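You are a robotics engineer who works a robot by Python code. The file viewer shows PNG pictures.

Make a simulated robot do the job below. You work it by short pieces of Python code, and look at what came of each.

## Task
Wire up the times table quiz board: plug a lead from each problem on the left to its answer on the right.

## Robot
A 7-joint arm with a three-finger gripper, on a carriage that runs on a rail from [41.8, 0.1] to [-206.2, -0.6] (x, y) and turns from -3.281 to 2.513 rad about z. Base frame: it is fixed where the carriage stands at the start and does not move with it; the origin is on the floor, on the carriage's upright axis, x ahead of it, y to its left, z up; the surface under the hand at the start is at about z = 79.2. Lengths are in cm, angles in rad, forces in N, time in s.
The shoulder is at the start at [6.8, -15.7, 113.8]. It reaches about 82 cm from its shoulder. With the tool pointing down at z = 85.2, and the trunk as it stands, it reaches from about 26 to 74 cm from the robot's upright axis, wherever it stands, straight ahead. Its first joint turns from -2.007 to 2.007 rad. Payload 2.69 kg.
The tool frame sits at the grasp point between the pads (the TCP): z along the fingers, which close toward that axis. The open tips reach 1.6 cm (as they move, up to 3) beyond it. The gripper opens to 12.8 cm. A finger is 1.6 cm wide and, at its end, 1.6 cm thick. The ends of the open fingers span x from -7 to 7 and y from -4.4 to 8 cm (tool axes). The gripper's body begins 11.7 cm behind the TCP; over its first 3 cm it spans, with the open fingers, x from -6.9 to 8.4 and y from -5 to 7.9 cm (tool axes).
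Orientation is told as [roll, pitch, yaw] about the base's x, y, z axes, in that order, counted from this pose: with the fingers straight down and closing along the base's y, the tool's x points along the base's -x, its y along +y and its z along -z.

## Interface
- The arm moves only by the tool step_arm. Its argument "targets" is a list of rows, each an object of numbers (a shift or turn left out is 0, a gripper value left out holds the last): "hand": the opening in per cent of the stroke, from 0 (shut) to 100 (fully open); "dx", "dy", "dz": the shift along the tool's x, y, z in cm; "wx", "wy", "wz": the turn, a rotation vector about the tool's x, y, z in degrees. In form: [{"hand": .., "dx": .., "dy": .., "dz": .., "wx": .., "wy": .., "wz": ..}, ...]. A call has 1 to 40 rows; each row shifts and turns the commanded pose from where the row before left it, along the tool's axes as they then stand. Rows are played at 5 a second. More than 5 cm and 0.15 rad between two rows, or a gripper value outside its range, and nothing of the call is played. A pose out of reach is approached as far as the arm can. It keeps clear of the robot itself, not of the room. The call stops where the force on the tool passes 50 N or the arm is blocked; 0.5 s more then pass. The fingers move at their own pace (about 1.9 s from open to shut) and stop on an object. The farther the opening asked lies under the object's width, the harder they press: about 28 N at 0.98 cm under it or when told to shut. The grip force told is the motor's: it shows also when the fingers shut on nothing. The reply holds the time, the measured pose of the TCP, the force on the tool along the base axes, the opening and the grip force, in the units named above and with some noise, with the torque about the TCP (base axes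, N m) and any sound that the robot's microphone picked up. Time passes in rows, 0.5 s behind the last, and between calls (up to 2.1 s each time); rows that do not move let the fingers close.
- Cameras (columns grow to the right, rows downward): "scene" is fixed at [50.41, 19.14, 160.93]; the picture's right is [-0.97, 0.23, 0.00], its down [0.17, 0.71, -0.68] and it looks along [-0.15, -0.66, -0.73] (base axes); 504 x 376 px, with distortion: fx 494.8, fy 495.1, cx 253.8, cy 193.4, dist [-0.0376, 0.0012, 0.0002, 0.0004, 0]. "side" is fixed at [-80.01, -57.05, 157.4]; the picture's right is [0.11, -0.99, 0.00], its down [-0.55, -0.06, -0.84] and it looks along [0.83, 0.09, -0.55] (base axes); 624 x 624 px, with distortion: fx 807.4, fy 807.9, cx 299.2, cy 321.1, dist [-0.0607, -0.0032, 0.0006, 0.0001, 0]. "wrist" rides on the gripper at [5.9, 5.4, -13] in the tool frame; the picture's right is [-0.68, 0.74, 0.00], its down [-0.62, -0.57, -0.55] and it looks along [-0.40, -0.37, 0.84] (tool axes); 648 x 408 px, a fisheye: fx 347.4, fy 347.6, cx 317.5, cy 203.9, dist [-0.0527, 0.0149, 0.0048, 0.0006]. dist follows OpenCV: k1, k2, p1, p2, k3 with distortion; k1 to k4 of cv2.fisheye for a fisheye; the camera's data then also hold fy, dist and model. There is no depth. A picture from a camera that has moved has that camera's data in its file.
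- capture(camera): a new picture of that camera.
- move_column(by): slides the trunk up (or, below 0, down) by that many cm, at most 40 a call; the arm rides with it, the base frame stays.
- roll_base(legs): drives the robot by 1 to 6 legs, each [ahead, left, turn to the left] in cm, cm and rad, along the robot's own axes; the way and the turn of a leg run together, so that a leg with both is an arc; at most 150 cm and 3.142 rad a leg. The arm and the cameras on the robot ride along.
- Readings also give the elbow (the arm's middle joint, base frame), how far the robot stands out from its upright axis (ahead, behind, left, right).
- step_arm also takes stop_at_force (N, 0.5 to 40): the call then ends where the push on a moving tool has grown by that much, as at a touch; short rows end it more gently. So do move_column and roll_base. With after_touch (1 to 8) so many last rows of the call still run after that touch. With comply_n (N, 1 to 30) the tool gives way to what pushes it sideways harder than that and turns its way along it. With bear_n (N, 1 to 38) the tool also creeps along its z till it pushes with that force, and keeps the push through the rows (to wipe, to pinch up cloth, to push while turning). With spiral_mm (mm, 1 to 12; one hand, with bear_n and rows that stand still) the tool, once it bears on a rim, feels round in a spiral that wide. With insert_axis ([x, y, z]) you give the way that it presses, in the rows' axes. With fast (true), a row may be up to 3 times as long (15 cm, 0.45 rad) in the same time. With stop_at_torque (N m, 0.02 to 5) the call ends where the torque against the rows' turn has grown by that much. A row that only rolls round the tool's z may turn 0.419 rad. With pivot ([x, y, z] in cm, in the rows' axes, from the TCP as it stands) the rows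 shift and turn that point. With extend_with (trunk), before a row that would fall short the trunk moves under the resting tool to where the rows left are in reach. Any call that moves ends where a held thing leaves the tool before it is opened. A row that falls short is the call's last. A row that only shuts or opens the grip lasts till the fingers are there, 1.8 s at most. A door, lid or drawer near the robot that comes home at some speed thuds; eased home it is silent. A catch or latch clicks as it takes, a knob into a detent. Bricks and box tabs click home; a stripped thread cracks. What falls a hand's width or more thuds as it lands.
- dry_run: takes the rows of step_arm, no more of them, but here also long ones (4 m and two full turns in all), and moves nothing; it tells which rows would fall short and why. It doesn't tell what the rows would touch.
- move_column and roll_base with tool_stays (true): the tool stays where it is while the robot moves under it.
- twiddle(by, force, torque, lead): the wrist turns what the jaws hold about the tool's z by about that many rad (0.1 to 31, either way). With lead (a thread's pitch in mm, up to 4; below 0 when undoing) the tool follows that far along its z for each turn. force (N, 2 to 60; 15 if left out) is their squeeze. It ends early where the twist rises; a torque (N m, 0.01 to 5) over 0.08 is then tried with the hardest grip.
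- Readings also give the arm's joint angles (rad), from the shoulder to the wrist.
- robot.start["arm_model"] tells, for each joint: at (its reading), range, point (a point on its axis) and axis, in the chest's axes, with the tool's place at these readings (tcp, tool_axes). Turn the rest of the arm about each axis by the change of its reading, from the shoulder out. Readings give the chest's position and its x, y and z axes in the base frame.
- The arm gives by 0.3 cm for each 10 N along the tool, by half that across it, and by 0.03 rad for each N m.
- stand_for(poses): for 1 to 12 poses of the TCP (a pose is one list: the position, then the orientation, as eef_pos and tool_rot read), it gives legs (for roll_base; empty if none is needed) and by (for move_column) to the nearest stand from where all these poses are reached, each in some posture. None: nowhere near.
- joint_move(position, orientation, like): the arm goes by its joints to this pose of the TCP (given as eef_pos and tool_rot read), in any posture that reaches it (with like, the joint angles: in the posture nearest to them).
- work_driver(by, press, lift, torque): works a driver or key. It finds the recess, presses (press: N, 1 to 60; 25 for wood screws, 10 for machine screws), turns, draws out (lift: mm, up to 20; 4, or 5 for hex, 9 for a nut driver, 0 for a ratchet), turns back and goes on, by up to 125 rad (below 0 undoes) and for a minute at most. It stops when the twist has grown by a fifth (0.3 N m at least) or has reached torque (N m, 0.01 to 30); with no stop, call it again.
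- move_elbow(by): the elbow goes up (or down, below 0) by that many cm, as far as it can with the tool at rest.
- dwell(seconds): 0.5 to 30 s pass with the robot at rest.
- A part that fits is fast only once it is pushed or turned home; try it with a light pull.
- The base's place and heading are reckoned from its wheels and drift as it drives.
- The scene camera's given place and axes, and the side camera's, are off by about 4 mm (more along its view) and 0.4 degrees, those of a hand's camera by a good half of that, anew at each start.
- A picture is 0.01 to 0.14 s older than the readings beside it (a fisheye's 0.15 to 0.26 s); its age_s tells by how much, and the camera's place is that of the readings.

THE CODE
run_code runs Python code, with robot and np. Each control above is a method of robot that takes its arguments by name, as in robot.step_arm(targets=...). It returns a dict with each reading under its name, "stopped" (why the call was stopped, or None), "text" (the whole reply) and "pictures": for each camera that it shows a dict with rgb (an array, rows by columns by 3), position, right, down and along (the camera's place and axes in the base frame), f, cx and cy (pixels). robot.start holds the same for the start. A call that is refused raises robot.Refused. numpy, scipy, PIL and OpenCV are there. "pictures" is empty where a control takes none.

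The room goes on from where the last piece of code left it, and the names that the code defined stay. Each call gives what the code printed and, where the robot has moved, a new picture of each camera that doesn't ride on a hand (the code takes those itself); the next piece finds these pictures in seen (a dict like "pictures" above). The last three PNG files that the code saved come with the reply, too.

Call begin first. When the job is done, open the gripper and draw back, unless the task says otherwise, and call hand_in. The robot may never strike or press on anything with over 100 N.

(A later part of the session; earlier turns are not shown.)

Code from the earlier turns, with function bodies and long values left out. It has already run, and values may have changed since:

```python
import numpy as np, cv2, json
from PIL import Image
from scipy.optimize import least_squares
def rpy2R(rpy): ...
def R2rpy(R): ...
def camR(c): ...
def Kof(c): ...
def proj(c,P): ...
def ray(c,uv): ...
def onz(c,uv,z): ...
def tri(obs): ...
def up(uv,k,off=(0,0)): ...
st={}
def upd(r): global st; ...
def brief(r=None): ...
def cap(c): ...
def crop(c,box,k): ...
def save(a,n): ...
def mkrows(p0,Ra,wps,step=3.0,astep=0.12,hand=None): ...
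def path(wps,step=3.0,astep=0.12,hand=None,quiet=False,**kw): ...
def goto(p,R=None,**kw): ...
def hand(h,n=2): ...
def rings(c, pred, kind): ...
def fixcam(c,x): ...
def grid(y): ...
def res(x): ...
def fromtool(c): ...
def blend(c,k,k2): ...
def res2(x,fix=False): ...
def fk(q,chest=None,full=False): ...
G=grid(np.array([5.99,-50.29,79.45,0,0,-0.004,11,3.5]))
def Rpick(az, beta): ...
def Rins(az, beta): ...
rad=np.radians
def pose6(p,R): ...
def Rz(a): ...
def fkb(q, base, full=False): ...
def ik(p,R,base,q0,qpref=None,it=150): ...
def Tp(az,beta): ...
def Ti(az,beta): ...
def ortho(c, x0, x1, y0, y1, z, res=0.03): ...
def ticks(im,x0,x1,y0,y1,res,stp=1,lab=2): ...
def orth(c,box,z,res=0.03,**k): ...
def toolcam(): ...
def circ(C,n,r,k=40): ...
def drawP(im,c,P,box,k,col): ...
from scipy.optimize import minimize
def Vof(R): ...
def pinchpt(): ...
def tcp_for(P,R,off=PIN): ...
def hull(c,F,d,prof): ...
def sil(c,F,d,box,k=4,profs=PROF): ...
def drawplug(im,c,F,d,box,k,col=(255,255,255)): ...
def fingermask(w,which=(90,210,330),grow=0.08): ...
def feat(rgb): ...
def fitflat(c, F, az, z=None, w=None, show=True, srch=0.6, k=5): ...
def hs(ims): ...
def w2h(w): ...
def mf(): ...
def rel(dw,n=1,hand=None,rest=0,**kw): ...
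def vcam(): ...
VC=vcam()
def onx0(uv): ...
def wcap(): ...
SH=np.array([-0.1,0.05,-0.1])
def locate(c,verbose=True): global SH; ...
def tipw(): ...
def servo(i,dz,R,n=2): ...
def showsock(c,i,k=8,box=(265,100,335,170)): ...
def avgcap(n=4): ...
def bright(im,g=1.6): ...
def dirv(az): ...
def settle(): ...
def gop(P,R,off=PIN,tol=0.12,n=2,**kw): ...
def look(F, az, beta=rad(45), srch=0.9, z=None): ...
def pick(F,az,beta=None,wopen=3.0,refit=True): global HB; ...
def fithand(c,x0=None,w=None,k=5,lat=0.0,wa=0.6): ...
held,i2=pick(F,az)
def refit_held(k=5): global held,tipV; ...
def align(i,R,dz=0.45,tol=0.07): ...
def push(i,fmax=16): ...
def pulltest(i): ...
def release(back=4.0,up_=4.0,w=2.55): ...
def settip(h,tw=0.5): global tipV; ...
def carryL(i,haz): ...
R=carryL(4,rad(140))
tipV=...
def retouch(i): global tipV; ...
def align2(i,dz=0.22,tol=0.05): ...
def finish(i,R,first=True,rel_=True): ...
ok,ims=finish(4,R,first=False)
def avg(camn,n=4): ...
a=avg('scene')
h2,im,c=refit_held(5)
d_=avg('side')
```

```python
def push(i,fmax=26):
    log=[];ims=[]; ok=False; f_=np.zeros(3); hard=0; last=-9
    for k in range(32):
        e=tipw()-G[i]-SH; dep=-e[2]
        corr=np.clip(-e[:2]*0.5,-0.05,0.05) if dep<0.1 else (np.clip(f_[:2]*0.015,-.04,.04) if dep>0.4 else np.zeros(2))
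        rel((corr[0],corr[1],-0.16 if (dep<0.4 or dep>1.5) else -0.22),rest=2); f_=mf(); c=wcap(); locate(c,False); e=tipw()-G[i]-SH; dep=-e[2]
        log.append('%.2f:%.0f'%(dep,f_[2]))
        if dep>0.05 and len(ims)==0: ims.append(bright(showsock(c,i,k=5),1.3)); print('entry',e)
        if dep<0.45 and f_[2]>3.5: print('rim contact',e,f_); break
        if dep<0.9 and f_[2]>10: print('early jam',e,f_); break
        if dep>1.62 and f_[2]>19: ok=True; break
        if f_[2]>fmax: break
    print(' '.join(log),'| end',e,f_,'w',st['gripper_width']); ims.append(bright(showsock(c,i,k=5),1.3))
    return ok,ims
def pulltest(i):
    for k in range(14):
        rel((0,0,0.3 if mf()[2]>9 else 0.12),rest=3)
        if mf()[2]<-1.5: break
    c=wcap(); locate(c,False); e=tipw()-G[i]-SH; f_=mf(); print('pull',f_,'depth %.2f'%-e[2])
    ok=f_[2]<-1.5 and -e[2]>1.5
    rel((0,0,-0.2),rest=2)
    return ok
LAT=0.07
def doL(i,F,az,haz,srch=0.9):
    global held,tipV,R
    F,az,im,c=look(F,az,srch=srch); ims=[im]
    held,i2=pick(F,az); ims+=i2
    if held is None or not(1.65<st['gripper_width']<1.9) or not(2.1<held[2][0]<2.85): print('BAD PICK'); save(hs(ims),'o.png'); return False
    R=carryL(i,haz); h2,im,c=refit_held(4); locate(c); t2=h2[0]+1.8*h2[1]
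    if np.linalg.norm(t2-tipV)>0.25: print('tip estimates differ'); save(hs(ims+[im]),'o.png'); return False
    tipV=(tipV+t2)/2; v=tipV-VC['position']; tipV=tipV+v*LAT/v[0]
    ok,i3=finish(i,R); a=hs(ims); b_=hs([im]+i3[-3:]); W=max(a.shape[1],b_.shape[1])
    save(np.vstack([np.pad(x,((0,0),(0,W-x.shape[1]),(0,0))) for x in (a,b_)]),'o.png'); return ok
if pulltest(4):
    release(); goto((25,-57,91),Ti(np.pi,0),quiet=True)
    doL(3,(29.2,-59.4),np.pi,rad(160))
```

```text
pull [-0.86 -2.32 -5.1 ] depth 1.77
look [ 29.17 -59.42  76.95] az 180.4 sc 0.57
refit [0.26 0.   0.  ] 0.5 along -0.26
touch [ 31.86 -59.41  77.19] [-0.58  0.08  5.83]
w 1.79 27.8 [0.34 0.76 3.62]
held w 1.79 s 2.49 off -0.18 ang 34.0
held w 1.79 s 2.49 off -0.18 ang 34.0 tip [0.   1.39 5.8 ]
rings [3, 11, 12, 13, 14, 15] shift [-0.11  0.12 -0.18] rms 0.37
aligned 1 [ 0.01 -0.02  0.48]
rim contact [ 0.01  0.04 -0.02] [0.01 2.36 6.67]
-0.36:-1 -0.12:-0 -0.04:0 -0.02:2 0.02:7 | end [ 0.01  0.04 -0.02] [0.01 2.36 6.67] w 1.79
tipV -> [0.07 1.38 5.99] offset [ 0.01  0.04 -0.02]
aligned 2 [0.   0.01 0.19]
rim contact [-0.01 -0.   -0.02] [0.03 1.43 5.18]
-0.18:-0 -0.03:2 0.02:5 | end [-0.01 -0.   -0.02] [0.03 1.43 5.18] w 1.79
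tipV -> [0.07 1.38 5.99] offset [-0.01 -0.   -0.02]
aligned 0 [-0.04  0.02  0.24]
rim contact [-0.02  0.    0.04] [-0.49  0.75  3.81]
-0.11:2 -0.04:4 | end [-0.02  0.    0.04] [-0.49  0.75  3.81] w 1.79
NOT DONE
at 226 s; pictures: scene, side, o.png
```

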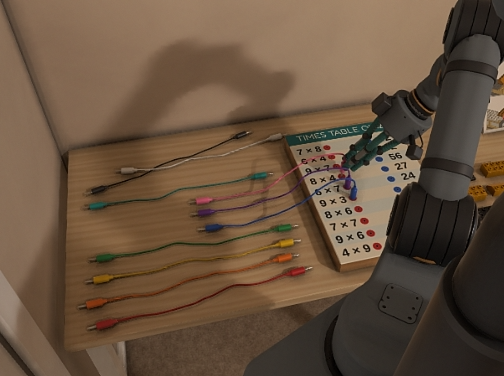

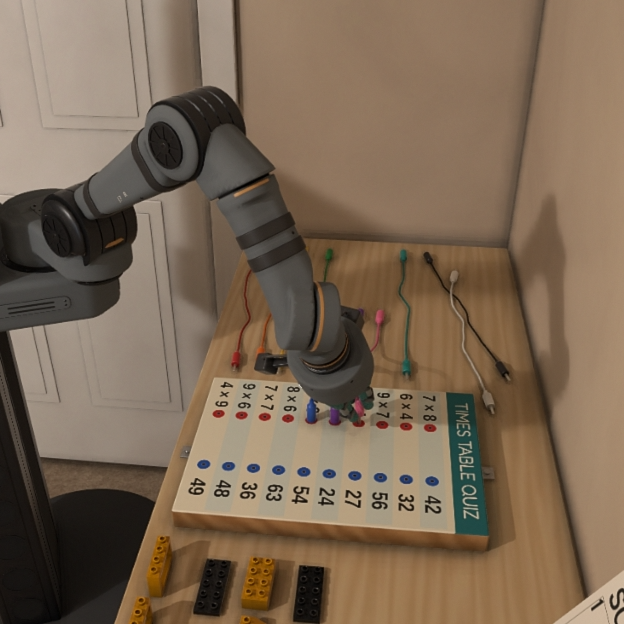

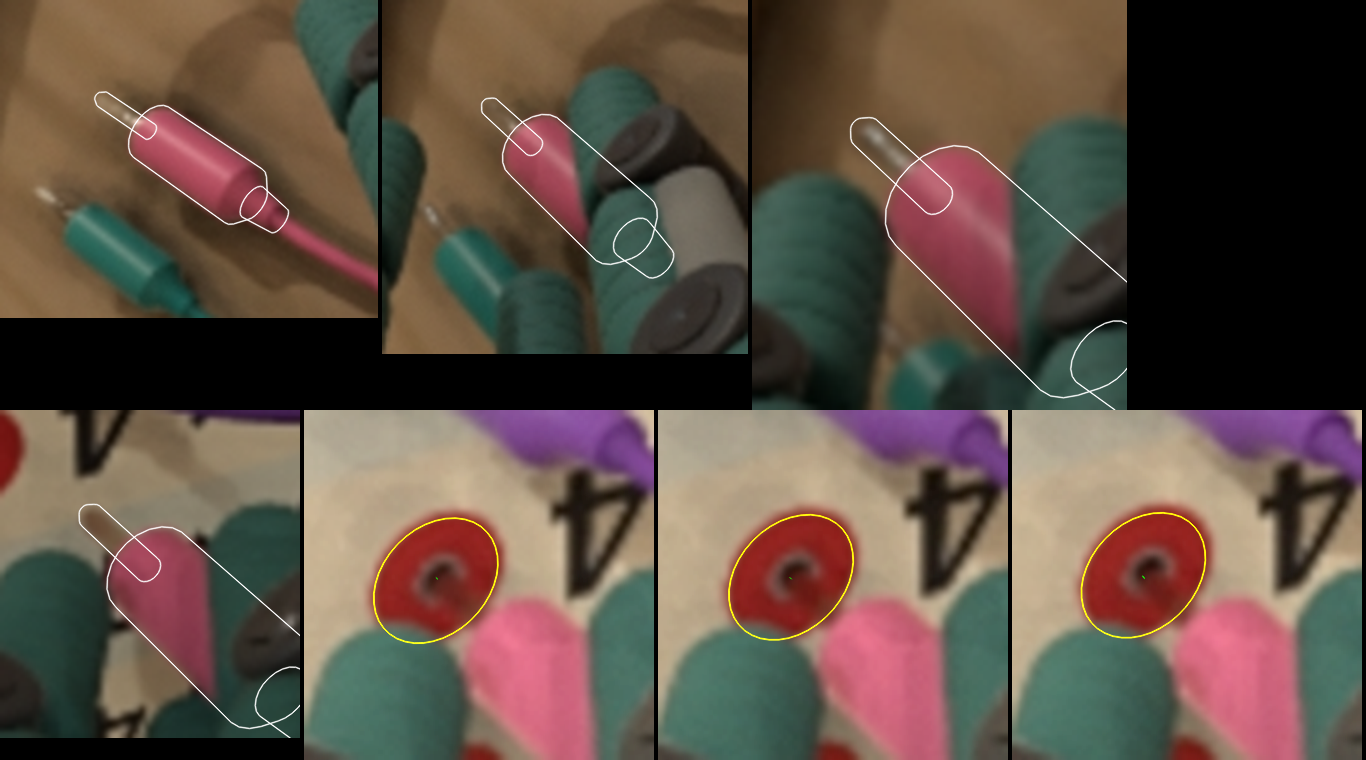

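```python
rel((0,0,1.2),n=2,rest=2); c=avgcap(5); locate(c)
def holefit(c,i):
    S=G[i]+SH; g=np.arange(-0.7,0.7001,0.02); X,Y=np.meshgrid(g,g)
    uv=proj(c,np.c_[S[0]+X.ravel(),S[1]+Y.ravel(),np.full(X.size,S[2])]).astype(np.float32)
    im=cv2.remap(c['rgb'].astype(np.float32),uv[:,0].reshape(X.shape),uv[:,1].reshape(X.shape),cv2.INTER_CUBIC)
    v=im[...,1] if i<10 else im[...,0]
    def cost(t):
        r_=np.hypot(X-t[0],Y-t[1]); a=np.exp(-((r_-0.29)/0.06)**2); b_=np.exp(-(r_/0.15)**2); o=np.exp(-((r_-0.48)/0.06)**2)
        return -((v*a).sum()/a.sum()-0.5*(v*b_).sum()/b_.sum()-0.5*(v*o).sum()/o.sum())
    s_=minimize(cost,[0,0],method='Nelder-Mead',options=dict(initial_simplex=[[0,0],[.08,0],[0,.08]],xatol=0.002)); return s_.x,-s_.fun
for i in (3,11,12,13,14,15): print(i,holefit(c,i))
o=rings(c,(G+SH)[:10],'r')+rings(c,(G+SH)[10:],'b')
print([(i,x[1]-G[i]-SH) for i,x in enumerate(o) if x is not None])
box=(262,100,322,160); im=bright(crop(c,box,12),1.3); im2=im.copy(); drawP(im2,VC,circ(tipV,tipV-VC['position'],0.05),box,12,(0,255,0)); drawP(im2,c,circ(G[3]+SH,(0,0,1),0.3),box,12,(255,255,0))
print(proj(VC,tipV)); save(hs([im,im2]),'o.png')
```

```text
rings [11, 12, 13, 14, 15] shift [-0.1   0.11 -0.13] rms 0.31
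3 (array([0.07, 0.03]), np.float64(22.971284872300995))
11 (array([ 0.03, -0.02]), np.float64(22.020992850404163))
12 (array([ 0.02, -0.04]), np.float64(25.84094422713528))
13 (array([-0.  , -0.03]), np.float64(30.149924568461323))
14 (array([-0.02, -0.02]), np.float64(34.50592063334558))
15 (array([-0.04,  0.  ]), np.float64(42.4845427712028))
[(10, array([0.07, 0.04, 0.  ])), (11, array([0.05, 0.02, 0.  ])), (12, array([0.03, 0.  , 0.  ])), (13, array([ 0.01, -0.01,  0.  ])), (14, array([-0.01, -0.  ,  0.  ])), (15, array([-0.03,  0.01,  0.  ]))]
[[291.02 132.92]]
at 226 s; pictures: scene, side, o.png
```

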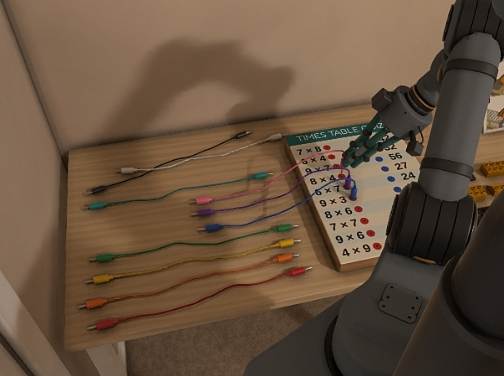

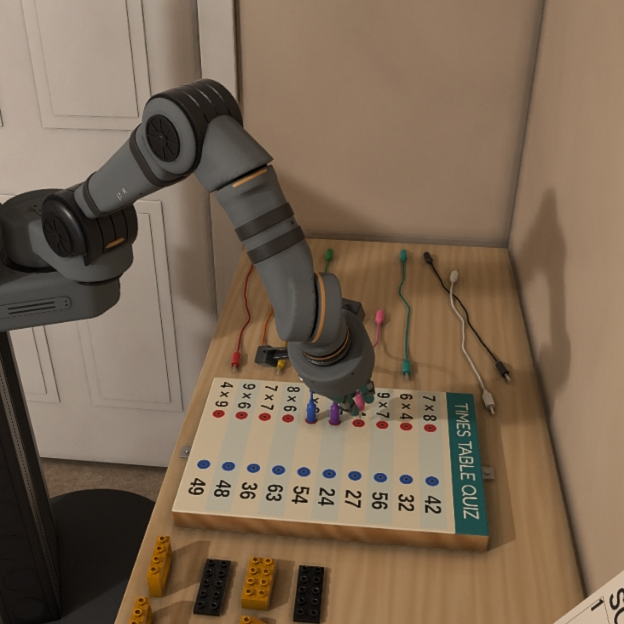

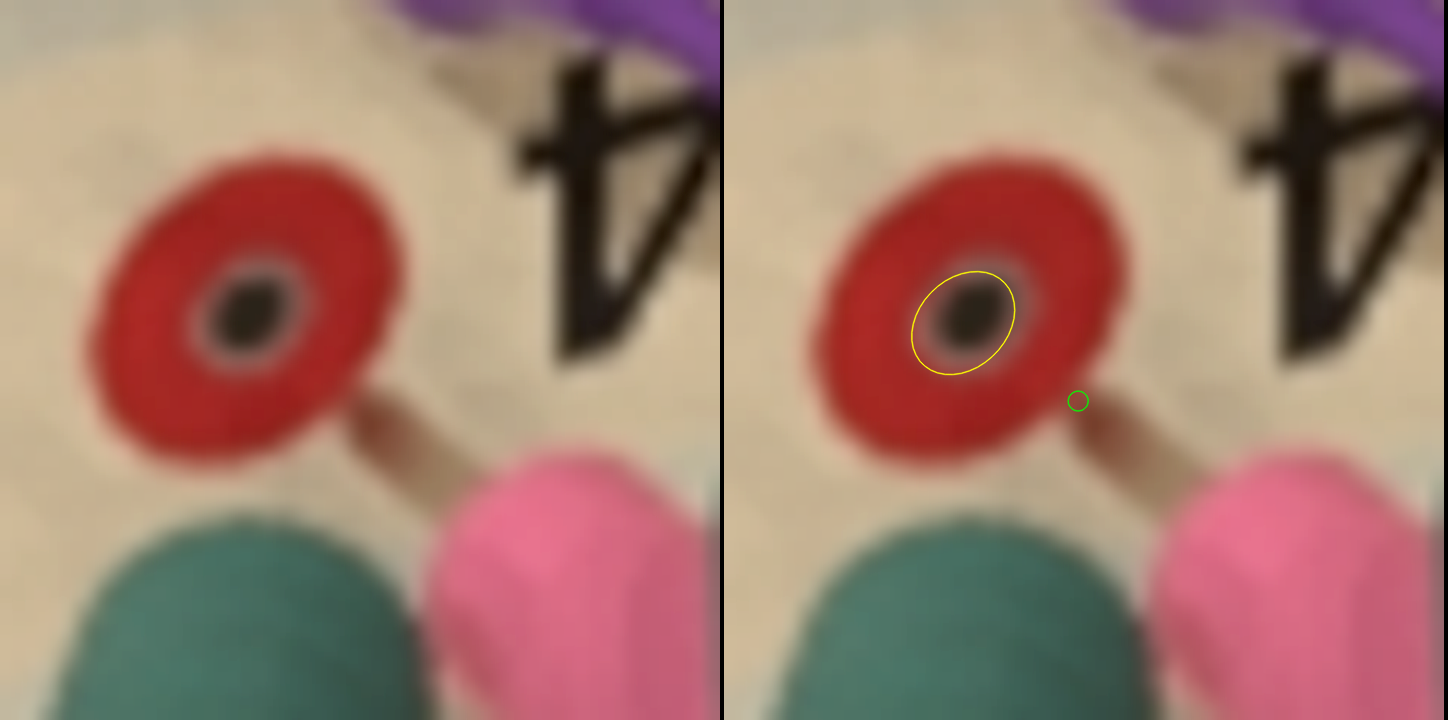

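```python
GC=np.array([5.99,-50.29,79.45]); GYAW=-0.004
def gridy(yaw): return grid(np.r_[GC,0,0,yaw,11,3.5])
def locate(c,verbose=True):
    global SH,G,GYAW
    fm=fingermask(c.get('w',st['gripper_width'])); y0=GYAW; s0=SH.copy()
    for it in range(2):
        Gs=G+SH; o=rings(c,Gs[:10],'r')+rings(c,Gs[10:],'b'); ob=[]
        for i,x in enumerate(o):
            if x is None or i in FILLED: continue
            uv=np.round(proj(c,circ(x[1],(0,0,1),0.95,16))).astype(int)
            if fm[np.clip(uv[:,1],0,407),np.clip(uv[:,0],0,647)].any(): continue
            if abs(x[2]-0.86)>0.05: continue
            ob.append((i,x[0]))
        if len(ob)<2:
            if verbose: print('too few rings',len(ob))
            return None
        idx=[i for i,_ in ob]; U=np.array([u for _,u in ob])
        s_=least_squares(lambda t: np.r_[(proj(c,gridy(t[3])[idx]+t[:3])-U).ravel(),(t[2]+0.15)/0.5,(t[3]-y0)/0.015,(t[:2]-s0[:2])/2],np.r_[SH,GYAW],loss='soft_l1',f_scale=0.4); SH=s_.x[:3]; GYAW=s_.x[3]; G=gridy(GYAW)
    if verbose: print('rings',idx,'shift',SH,'yaw %.4f rms %.2f'%(GYAW,np.sqrt(np.mean(s_.fun**2))))
    return SH
FILLED={4,5}
locate(c); locate(c); print(holefit(c,3))
def retouch(i):
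    global tipV
    f_=mf(); e=tipw()-G[i]-SH; v=tipV-VC['position']; Vv=Vof(st['R']); vw=Vv@v
    tipV=tipV+v*((e[2]+0.02)/-vw[2]); e2=tipw()-G[i]-SH
    fl=np.r_[f_[:2],0]
    if np.hypot(*e2[:2])<0.1 and np.linalg.norm(fl)>0.7:
        # the edge pushes the pin toward the hole: the true tip lies the other way
        u=fl/np.linalg.norm(fl); tipV=tipV-Vv.T@(u*0.09+np.r_[e2[:2],0])
    print('tipV ->',tipV,'offset',tipw()-G[i]-SH)
v=ray(VC,(262+366/12-0.5,100+407/12-0.5))[0]; tipV=VC['position']+v*np.linalg.norm(tipV-VC['position']); print(tipV)
ok,ims=finish(3,R); save(hs(ims[-4:]),'o.png')
if ok: FILLED.add(3)
```

```text
rings [11, 12, 13, 14, 15] shift [-0.12  0.14 -0.12] yaw 0.0007 rms 0.14
rings [11, 12, 13, 14, 15] shift [-0.12  0.14 -0.13] yaw 0.0012 rms 0.10
(array([ 0.06, -0.03]), np.float64(22.96779589804683))
[0.09 1.32 5.98]
aligned 1 [-0.04 -0.04  0.46]
entry [ 0.    0.06 -0.21]
-0.35:-0 -0.24:0 -0.07:-0 -0.00:2 0.21:2 0.32:2 0.46:3 0.68:2 0.94:2 1.04:5 1.15:8 1.22:11 1.53:8 1.62:10 1.64:14 1.63:18 1.63:22 | end [ 0.03 -0.01 -1.63] [-0.43 -1.48 21.86] w 1.79
pull [ 1.39  1.11 -2.77] depth 1.62
OK
at 250 s; pictures: scene, side, o.png
```

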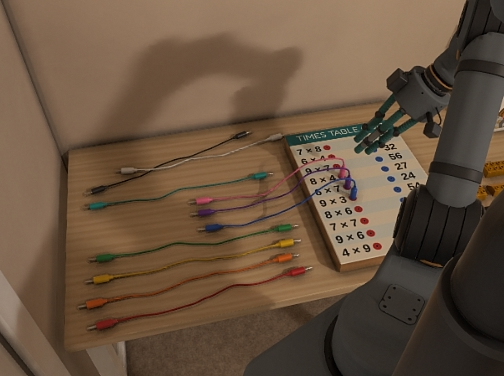

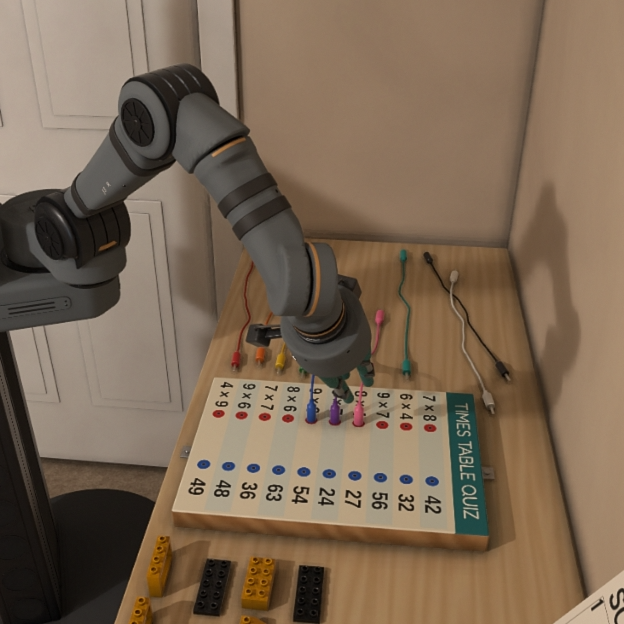

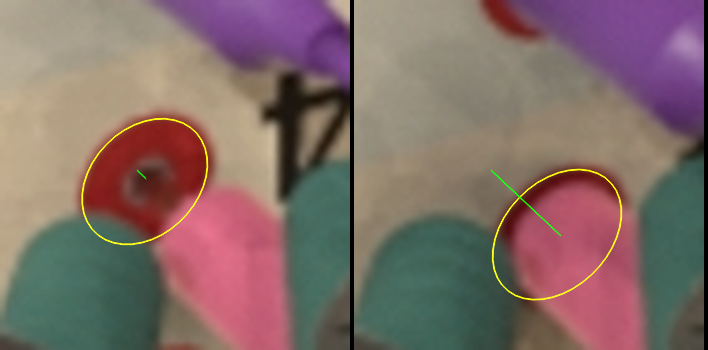

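```python
def push(i,fmax=26):
    log=[];ims=[]; ok=False; f_=np.zeros(3)
    for k in range(32):
        e=tipw()-G[i]-SH; dep=-e[2]
        corr=np.clip(-e[:2]*0.5,-0.05,0.05) if dep<0.05 else (np.clip(f_[:2]*0.015,-.04,.04) if dep>0.4 else np.zeros(2))
        rel((corr[0],corr[1],-0.16 if (dep<0.4 or dep>1.5) else -0.22),rest=2); f_=mf(); c=wcap(); locate(c,False); e=tipw()-G[i]-SH; dep=-e[2]
        log.append('%.2f:%.0f'%(dep,f_[2]))
        if dep>0.05 and len(ims)==0: ims.append(bright(showsock(c,i,k=5),1.3)); print('entry',e)
        if dep<0.3 and f_[2]>4.0: print('rim contact',e,f_); break
        if dep<0.9 and f_[2]>9: print('early jam',e,f_); break
        if dep>1.55 and f_[2]>19: ok=True; break
        if f_[2]>fmax: break
    print(' '.join(log),'| end',e,f_,'w',st['gripper_width']); ims.append(bright(showsock(c,i,k=5),1.3))
    return ok,ims
def prealign(i,R):
    global tipV
    goto(tcp_for(G[i]+SH+[0,0,1.5],R,tipV),R,quiet=True,step=0.7,stop_at_force=5); settle(); c=avgcap(3); locate(c); h,sc=holefit(c,i); print('hole',h,'%.0f'%sc)
    box=(262,100,322,160); im=bright(crop(c,box,6),1.3); drawP(im,VC,circ(tipV,tipV-VC['position'],0.05),box,6,(0,255,0)); drawP(im,c,circ(G[i]+SH+np.r_[h,0],(0,0,1),0.45),box,6,(255,255,0))
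    if sc>10 and np.linalg.norm(h)<0.2: tipV=tipV-Vof(st['R']).T@np.r_[h,0]
    return im
def stack(rows):
    rows=[hs(r) for r in rows if len(r)]; W=max(r.shape[1] for r in rows)
    return np.vstack([np.pad(x,((0,0),(0,W-x.shape[1]),(0,0))) for x in rows])
def insert(i,R,ims):
    global tipV
    h2,im,c=refit_held(4); locate(c,False); t1=held[0]+1.74*held[1]; t2=h2[0]+1.74*h2[1]
    if np.linalg.norm(t2-t1)>0.25: print('tip estimates differ'); save(stack([ims,[im]]),'o.png'); return False
    tipV=(t1+t2)/2; v=tipV-VC['position']; tipV=tipV+v*LAT/v[0]
    im2=prealign(i,R)
    ok,i3=finish(i,R); save(stack([ims,[im,im2]+i3[-2:]]),'o.png')
    if ok: FILLED.add(i)
    return ok
def doL(i,F,az,haz,srch=0.9):
    global held,tipV,R
    F,az,im,c=look(F,az,srch=srch); ims=[im]
    held,i2=pick(F,az); ims+=i2
    if held is None or not(1.65<st['gripper_width']<1.9) or not(2.1<held[2][0]<2.85): print('BAD PICK'); save(hs(ims),'o.png'); return False
    R=carryL(i,haz); return insert(i,R,ims)
goto((25,-59,91),Ti(np.pi,0),quiet=True)
upd(robot.move_column(by=-4,tool_stays=True))
doL(2,(28.0,-62.6),np.pi,rad(160))
```

```text
look [ 28.06 -62.74  76.95] az 180.5 sc 0.76
refit [ 0.33 -0.02  0.  ] 1.6 along -0.33
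touch [ 30.85 -62.76  77.24] [-0.47 -1.43  5.42]
w 1.82 24.8 [0.27 0.02 2.36]
held w 1.82 s 2.47 off -0.25 ang 34.7
held w 1.76 s 2.43 off -0.32 ang 36.2 tip [0.   1.37 5.75]
rings [2, 10, 11, 12, 13, 14] shift [-0.15  0.07 -0.14] yaw 0.0006 rms 0.15
hole [ 0.05 -0.03] 20
aligned 4 [-0.    0.    0.57]
rim contact [-0.01  0.    0.15] [-0.94  2.46  6.72]
-0.38:-1 -0.28:-0 -0.20:3 -0.15:7 | end [-0.01  0.    0.15] [-0.94  2.46  6.72] w 1.76
tipV -> [0.14 1.36 6.08] offset [ 0.08 -0.12 -0.02]
aligned 2 [-0.01  0.03  0.2 ]
entry [-0.01  0.03 -0.19]
0.04:-0 0.19:0 0.31:0 0.37:1 0.52:3 0.70:2 0.94:2 1.05:5 1.14:8 1.22:9 1.43:10 1.75:9 1.73:14 1.74:18 1.74:20 | end [ 0.03 -0.05 -1.74] [ 0.5   0.15 20.49] w 1.76
pull [ 1.87 -3.34 -1.67] depth 1.74
OK
at 303 s; pictures: scene, side, o.png
```

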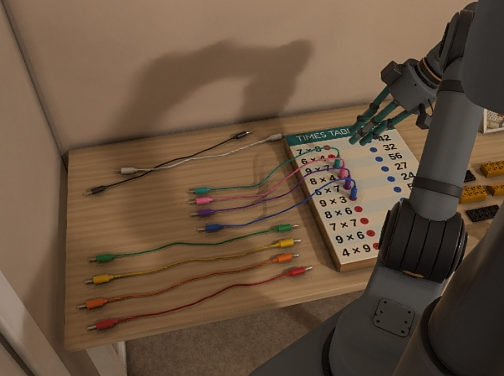

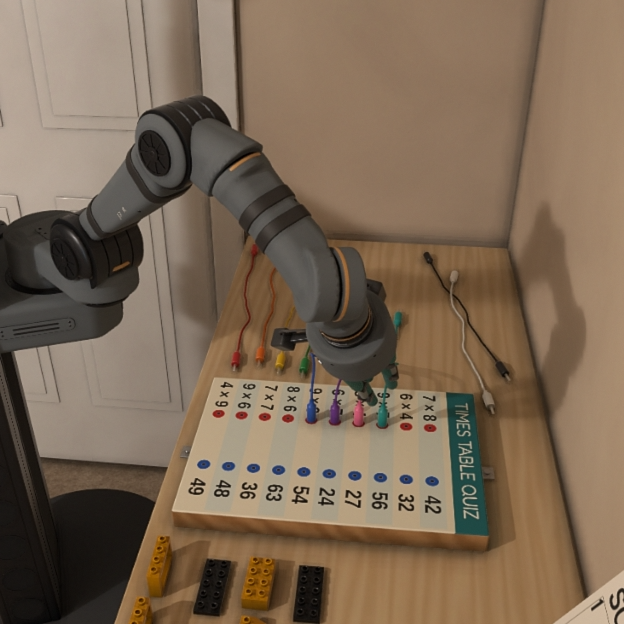

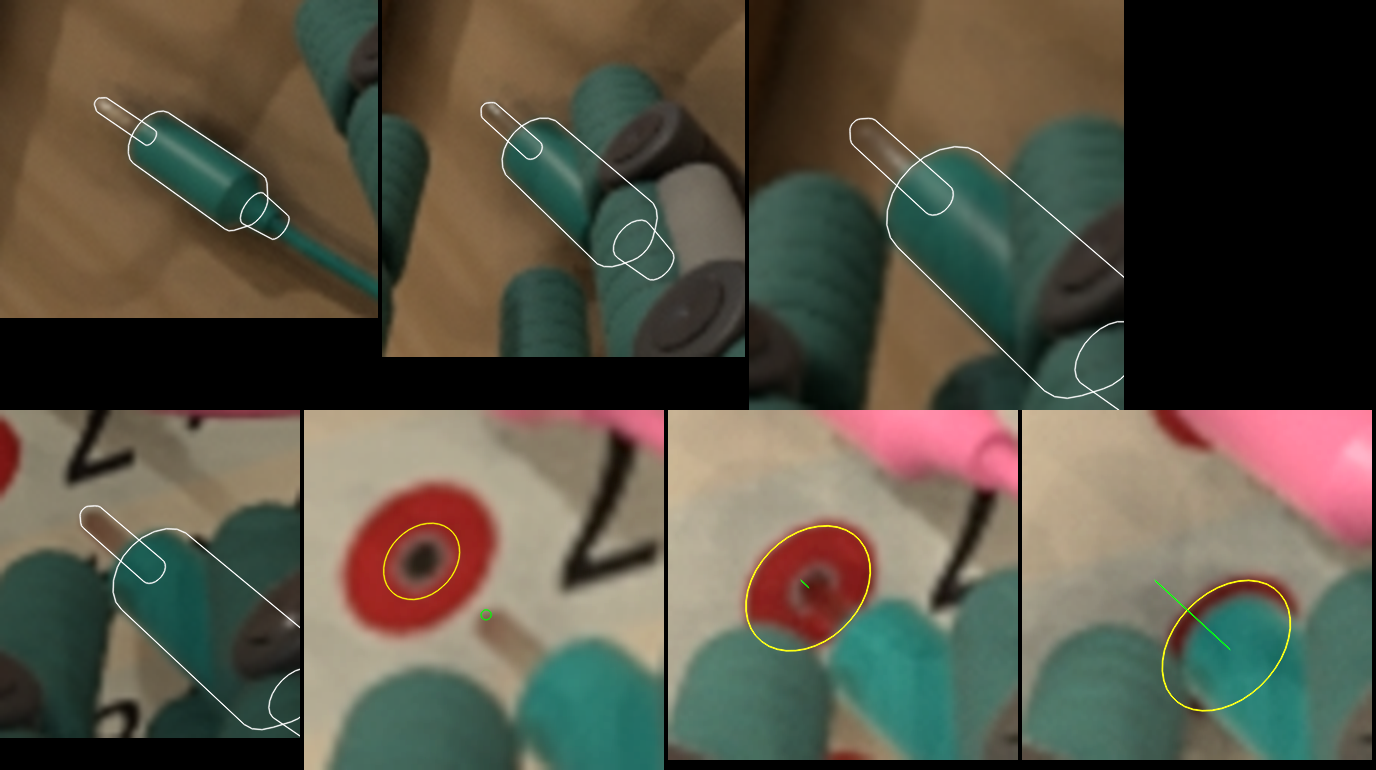

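```python
LAT=0.11
goto((24,-50,93),Ti(np.pi,0),quiet=True)
upd(robot.move_column(by=5,tool_stays=True))
if doL(6,(26.7,-45.6),np.pi,rad(160)):
    import shutil; shutil.copy('o.png','o1.png')
    goto((24,-43,92),Ti(np.pi,0),quiet=True)
    doL(7,(27.4,-41.5),np.pi,rad(160))
```

```text
look [ 26.95 -45.45  76.95] az 178.0 sc 0.65
refit [ 0.29 -0.08  0.  ] 1.7 along -0.30
touch [ 29.55 -45.37  77.16] [ 0.32 -0.88  3.12]
w 1.78 28.3 [ 0.02 -0.06  1.04]
held w 1.78 s 2.51 off -0.30 ang 34.4
held w 1.74 s 2.48 off -0.30 ang 33.9 tip [0.   1.27 5.87]
rings [6, 7, 14, 15, 16, 17, 18] shift [-0.15  0.06 -0.28] yaw 0.0003 rms 0.19
hole [ 0.03 -0.02] 24
aligned 4 [-0.03 -0.02  0.52]
entry [ 0.06  0.02 -0.09]
-0.24:-0 0.01:-0 0.09:-1 0.19:0 0.30:-0 0.45:1 0.63:4 0.87:3 1.09:3 1.23:7 1.33:10 1.69:8 1.75:10 1.74:12 1.74:17 1.76:21 | end [ 0.06 -0.04 -1.76] [ 0.37  0.04 21.01] w 1.74
pull [ 2.11 -1.49 -2.64] depth 1.76
OK
look [ 27.6  -41.45  76.95] az 179.2 sc 0.78
refit [0.37 0.17 0.  ] 0.8 along -0.37
touch [ 30.27 -41.62  77.04] [-0.69 -3.01  7.28]
w 1.76 27.5 [ 0.73 -0.87  3.79]
held w 1.76 s 2.54 off -0.23 ang 33.7
held w 1.76 s 2.54 off -0.27 ang 31.9 tip [0.   1.2  5.98]
rings [7, 8, 15, 16, 17, 18, 19] shift [-0.21  0.07 -0.08] yaw 0.0002 rms 0.14
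hole [ 0.02 -0.01] 26
aligned 1 [-0.01 -0.01  0.5 ]
entry [ 0.09  0.01 -0.15]
-0.26:-1 -0.16:0 -0.06:0 0.15:0 0.24:1 0.34:1 0.56:3 0.71:3 0.96:2 1.16:4 1.24:7 1.34:10 1.58:8 1.78:10 1.79:15 1.80:21 | end [ 0.11 -0.09 -1.8 ] [-0.61 -1.03 20.72] w 1.76
pull [ 0.98 -3.27 -4.92] depth 1.80
OK
at 399 s; pictures: scene, side, o1.png, o.png
```

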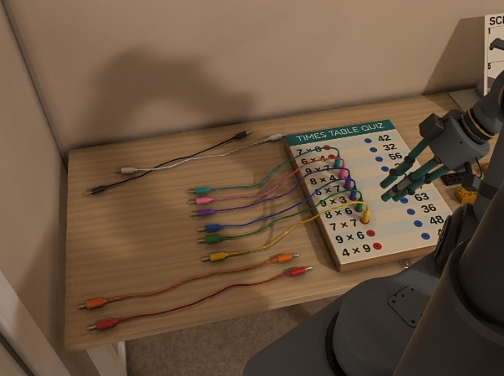

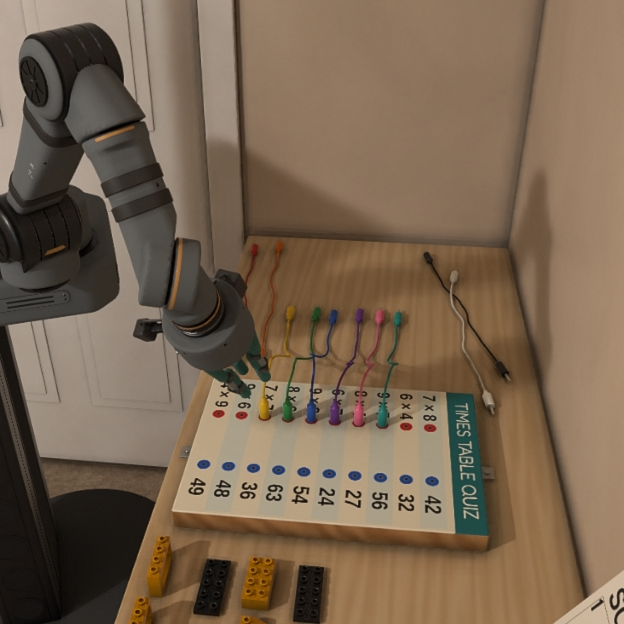

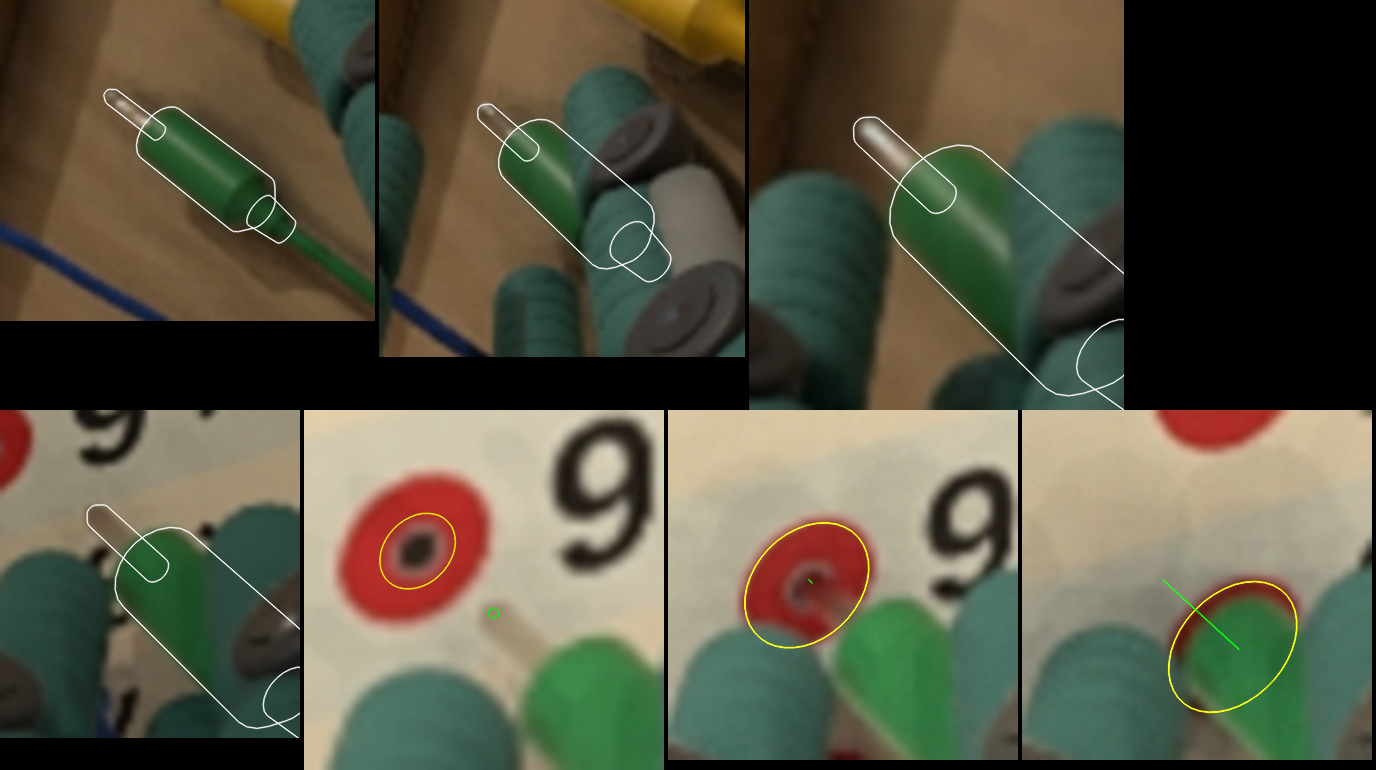

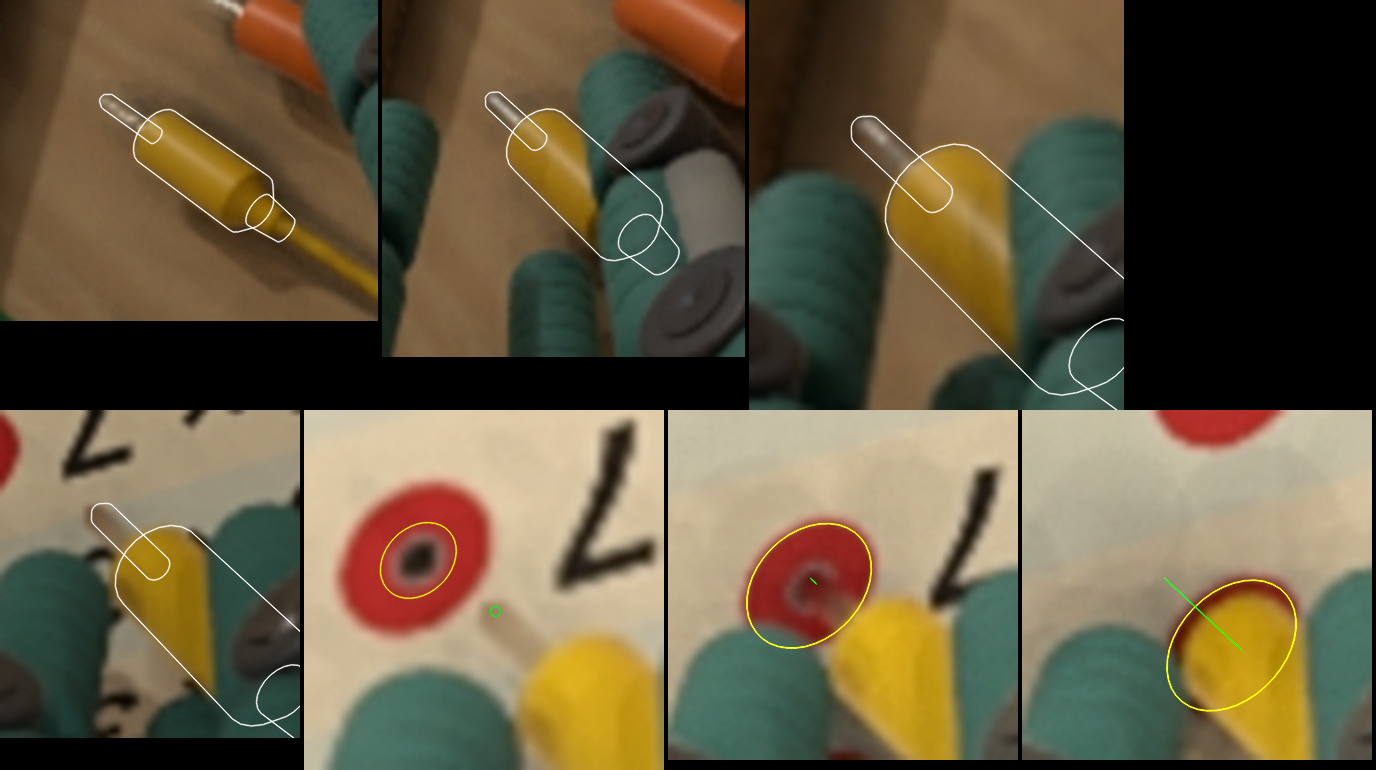

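```python
LAT=0.09
def small(n,f=0.6):
    im=Image.open('o.png'); im.resize((int(im.width*f),int(im.height*f)),Image.LANCZOS).save(n); import os; os.remove('o.png')
goto((24,-42,92),Ti(np.pi,0),quiet=True)
if doL(8,(29.2,-37.8),np.pi,rad(170)):
    small('o1.png')
    goto((24,-40,92),Ti(np.pi,0),quiet=True)
    if doL(9,(27.5,-33.9),np.pi,rad(180)): small('o2.png')
print(st['joint angles'])
```

```text
t 400.7 p [24.19, -42.06, 92.38] rot [-0.001, -0.005, -0.52] F [-0.7, -0.7, 0.0] M [-0.02, -0.01, 0.0] w 2.55 ff 0.1 stop None ["joints allow a turn about the tool's z of: [4.538, -2.094]"]
   err 0.43 cm 0.006 rad q [0.892, -0.721, 0.113, 2.402, -0.183, 0.724, -1.025]
look [ 29.09 -37.76  76.95] az 182.0 sc 0.51
refit [ 0.32 -0.04  0.  ] 0.5 along -0.32
touch [ 31.66 -37.58  77.14] [ 0.1  -0.98  6.1 ]
w 1.78 28.4 [ 0.   -0.05  1.64]
held w 1.78 s 2.31 off -0.18 ang 35.2
held w 1.77 s 2.37 off -0.24 ang 33.9 tip [0.   1.26 5.74]
rings [8, 9, 15, 16, 17, 18, 19] shift [-0.2   0.01 -0.12] yaw -0.0024 rms 0.16
hole [ 0.02 -0.02] 27
aligned 1 [ 0.01 -0.04  0.52]
entry [-0.04  0.08 -0.12]
-0.35:-0 -0.24:-0 -0.08:-0 0.12:1 0.31:2 0.41:3 0.54:3 0.81:3 0.97:6 1.11:8 1.25:10 1.45:9 1.61:12 1.63:17 1.63:20 | end [ 0.04 -0.01 -1.63] [ 0.62 -1.12 19.92] w 1.77
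pull [ 2.47 -2.74 -3.  ] depth 1.63
OK
look [ 27.38 -33.94  76.95] az 183.8 sc 0.65
refit [ 0.2  -0.03  0.  ] 0.9 along -0.20
touch [ 29.95 -33.99  77.08] [ 0.27 -0.63  3.09]
w 1.77 27.4 [-0.05 -0.38  1.1 ]
held w 1.77 s 2.52 off -0.20 ang 30.0
held w 1.77 s 2.47 off -0.36 ang 33.7 tip [0.  1.2 5.9]
rings [9, 15, 16, 17, 18, 19] shift [-0.17 -0.01 -0.11] yaw -0.0005 rms 0.18
hole [ 0.05 -0.01] 25
aligned 3 [0.07 0.01 0.45]
entry [ 0.03  0.02 -0.1 ]
-0.16:-1 -0.13:0 0.10:1 0.22:0 0.32:0 0.51:2 0.71:3 0.85:2 1.13:4 1.21:6 1.29:9 1.58:8 1.73:9 1.73:15 1.71:21 | end [ 0.06  0.02 -1.71] [-0.49  0.67 20.88] w 1.77
pull [ 0.29 -0.08 -3.55] depth 1.77
OK
[1.716, -0.691, 0.478, 2.122, 0.229, 1.115, -2.389]
at 487 s; pictures: scene, side, o1.png, o2.png
```

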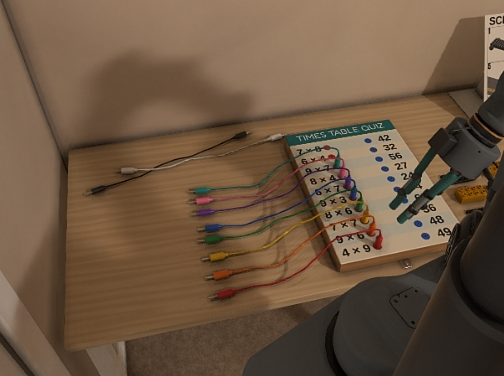

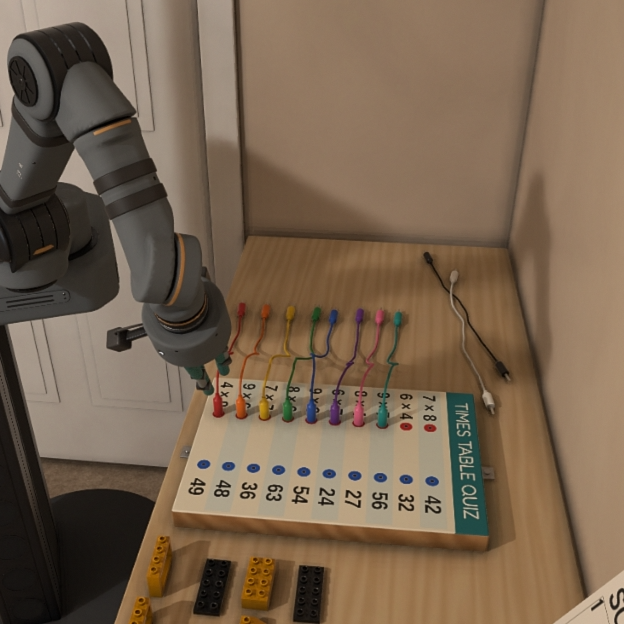

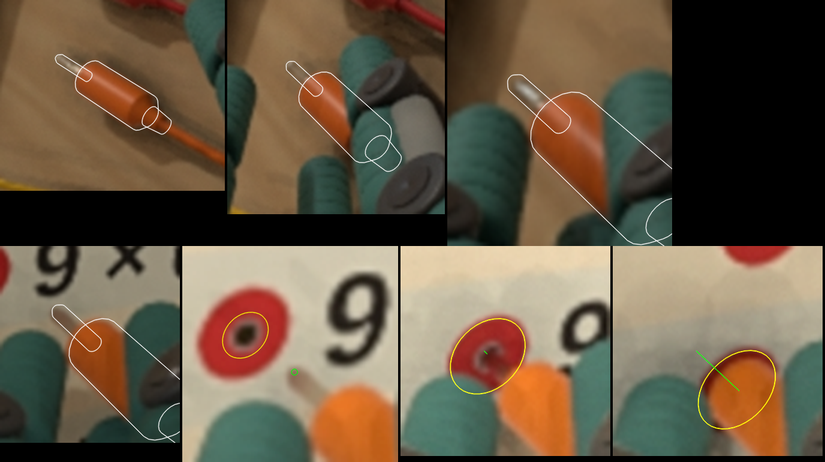

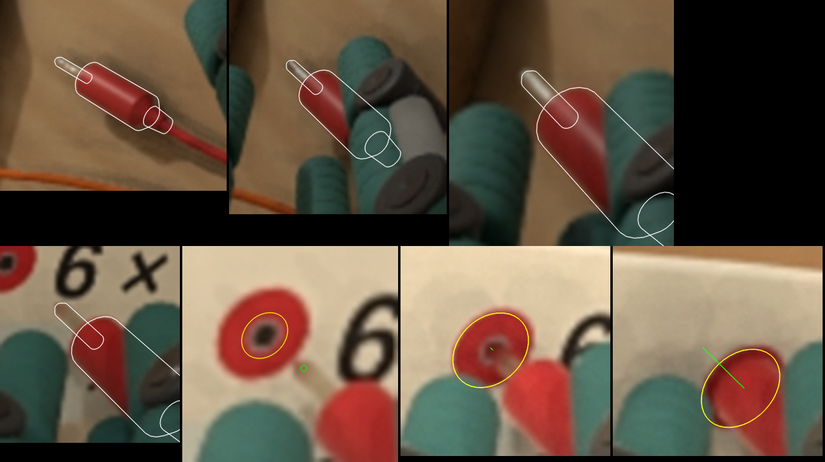

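```python
path([(np.array([18,-45,96.]),Ti(np.pi,0)),(np.array([28,-66,91.]),Ti(np.pi,0))],quiet=True,hand=100); settle(); c1=wcap()
goto((30,-69,87),Ti(np.pi,rad(-15)),quiet=True); settle(); c2=wcap(); print(st['joint angles'])
save(np.vstack([orth(c1,(15,72,-86,-58),76.6,0.04),orth(c2,(15,72,-86,-66),76.9,0.04)]),'o.png')
```

```text
[0.489, -0.351, 1.054, 0.934, -0.689, 1.461, -1.121]
at 493 s; pictures: scene, side, o.png
```

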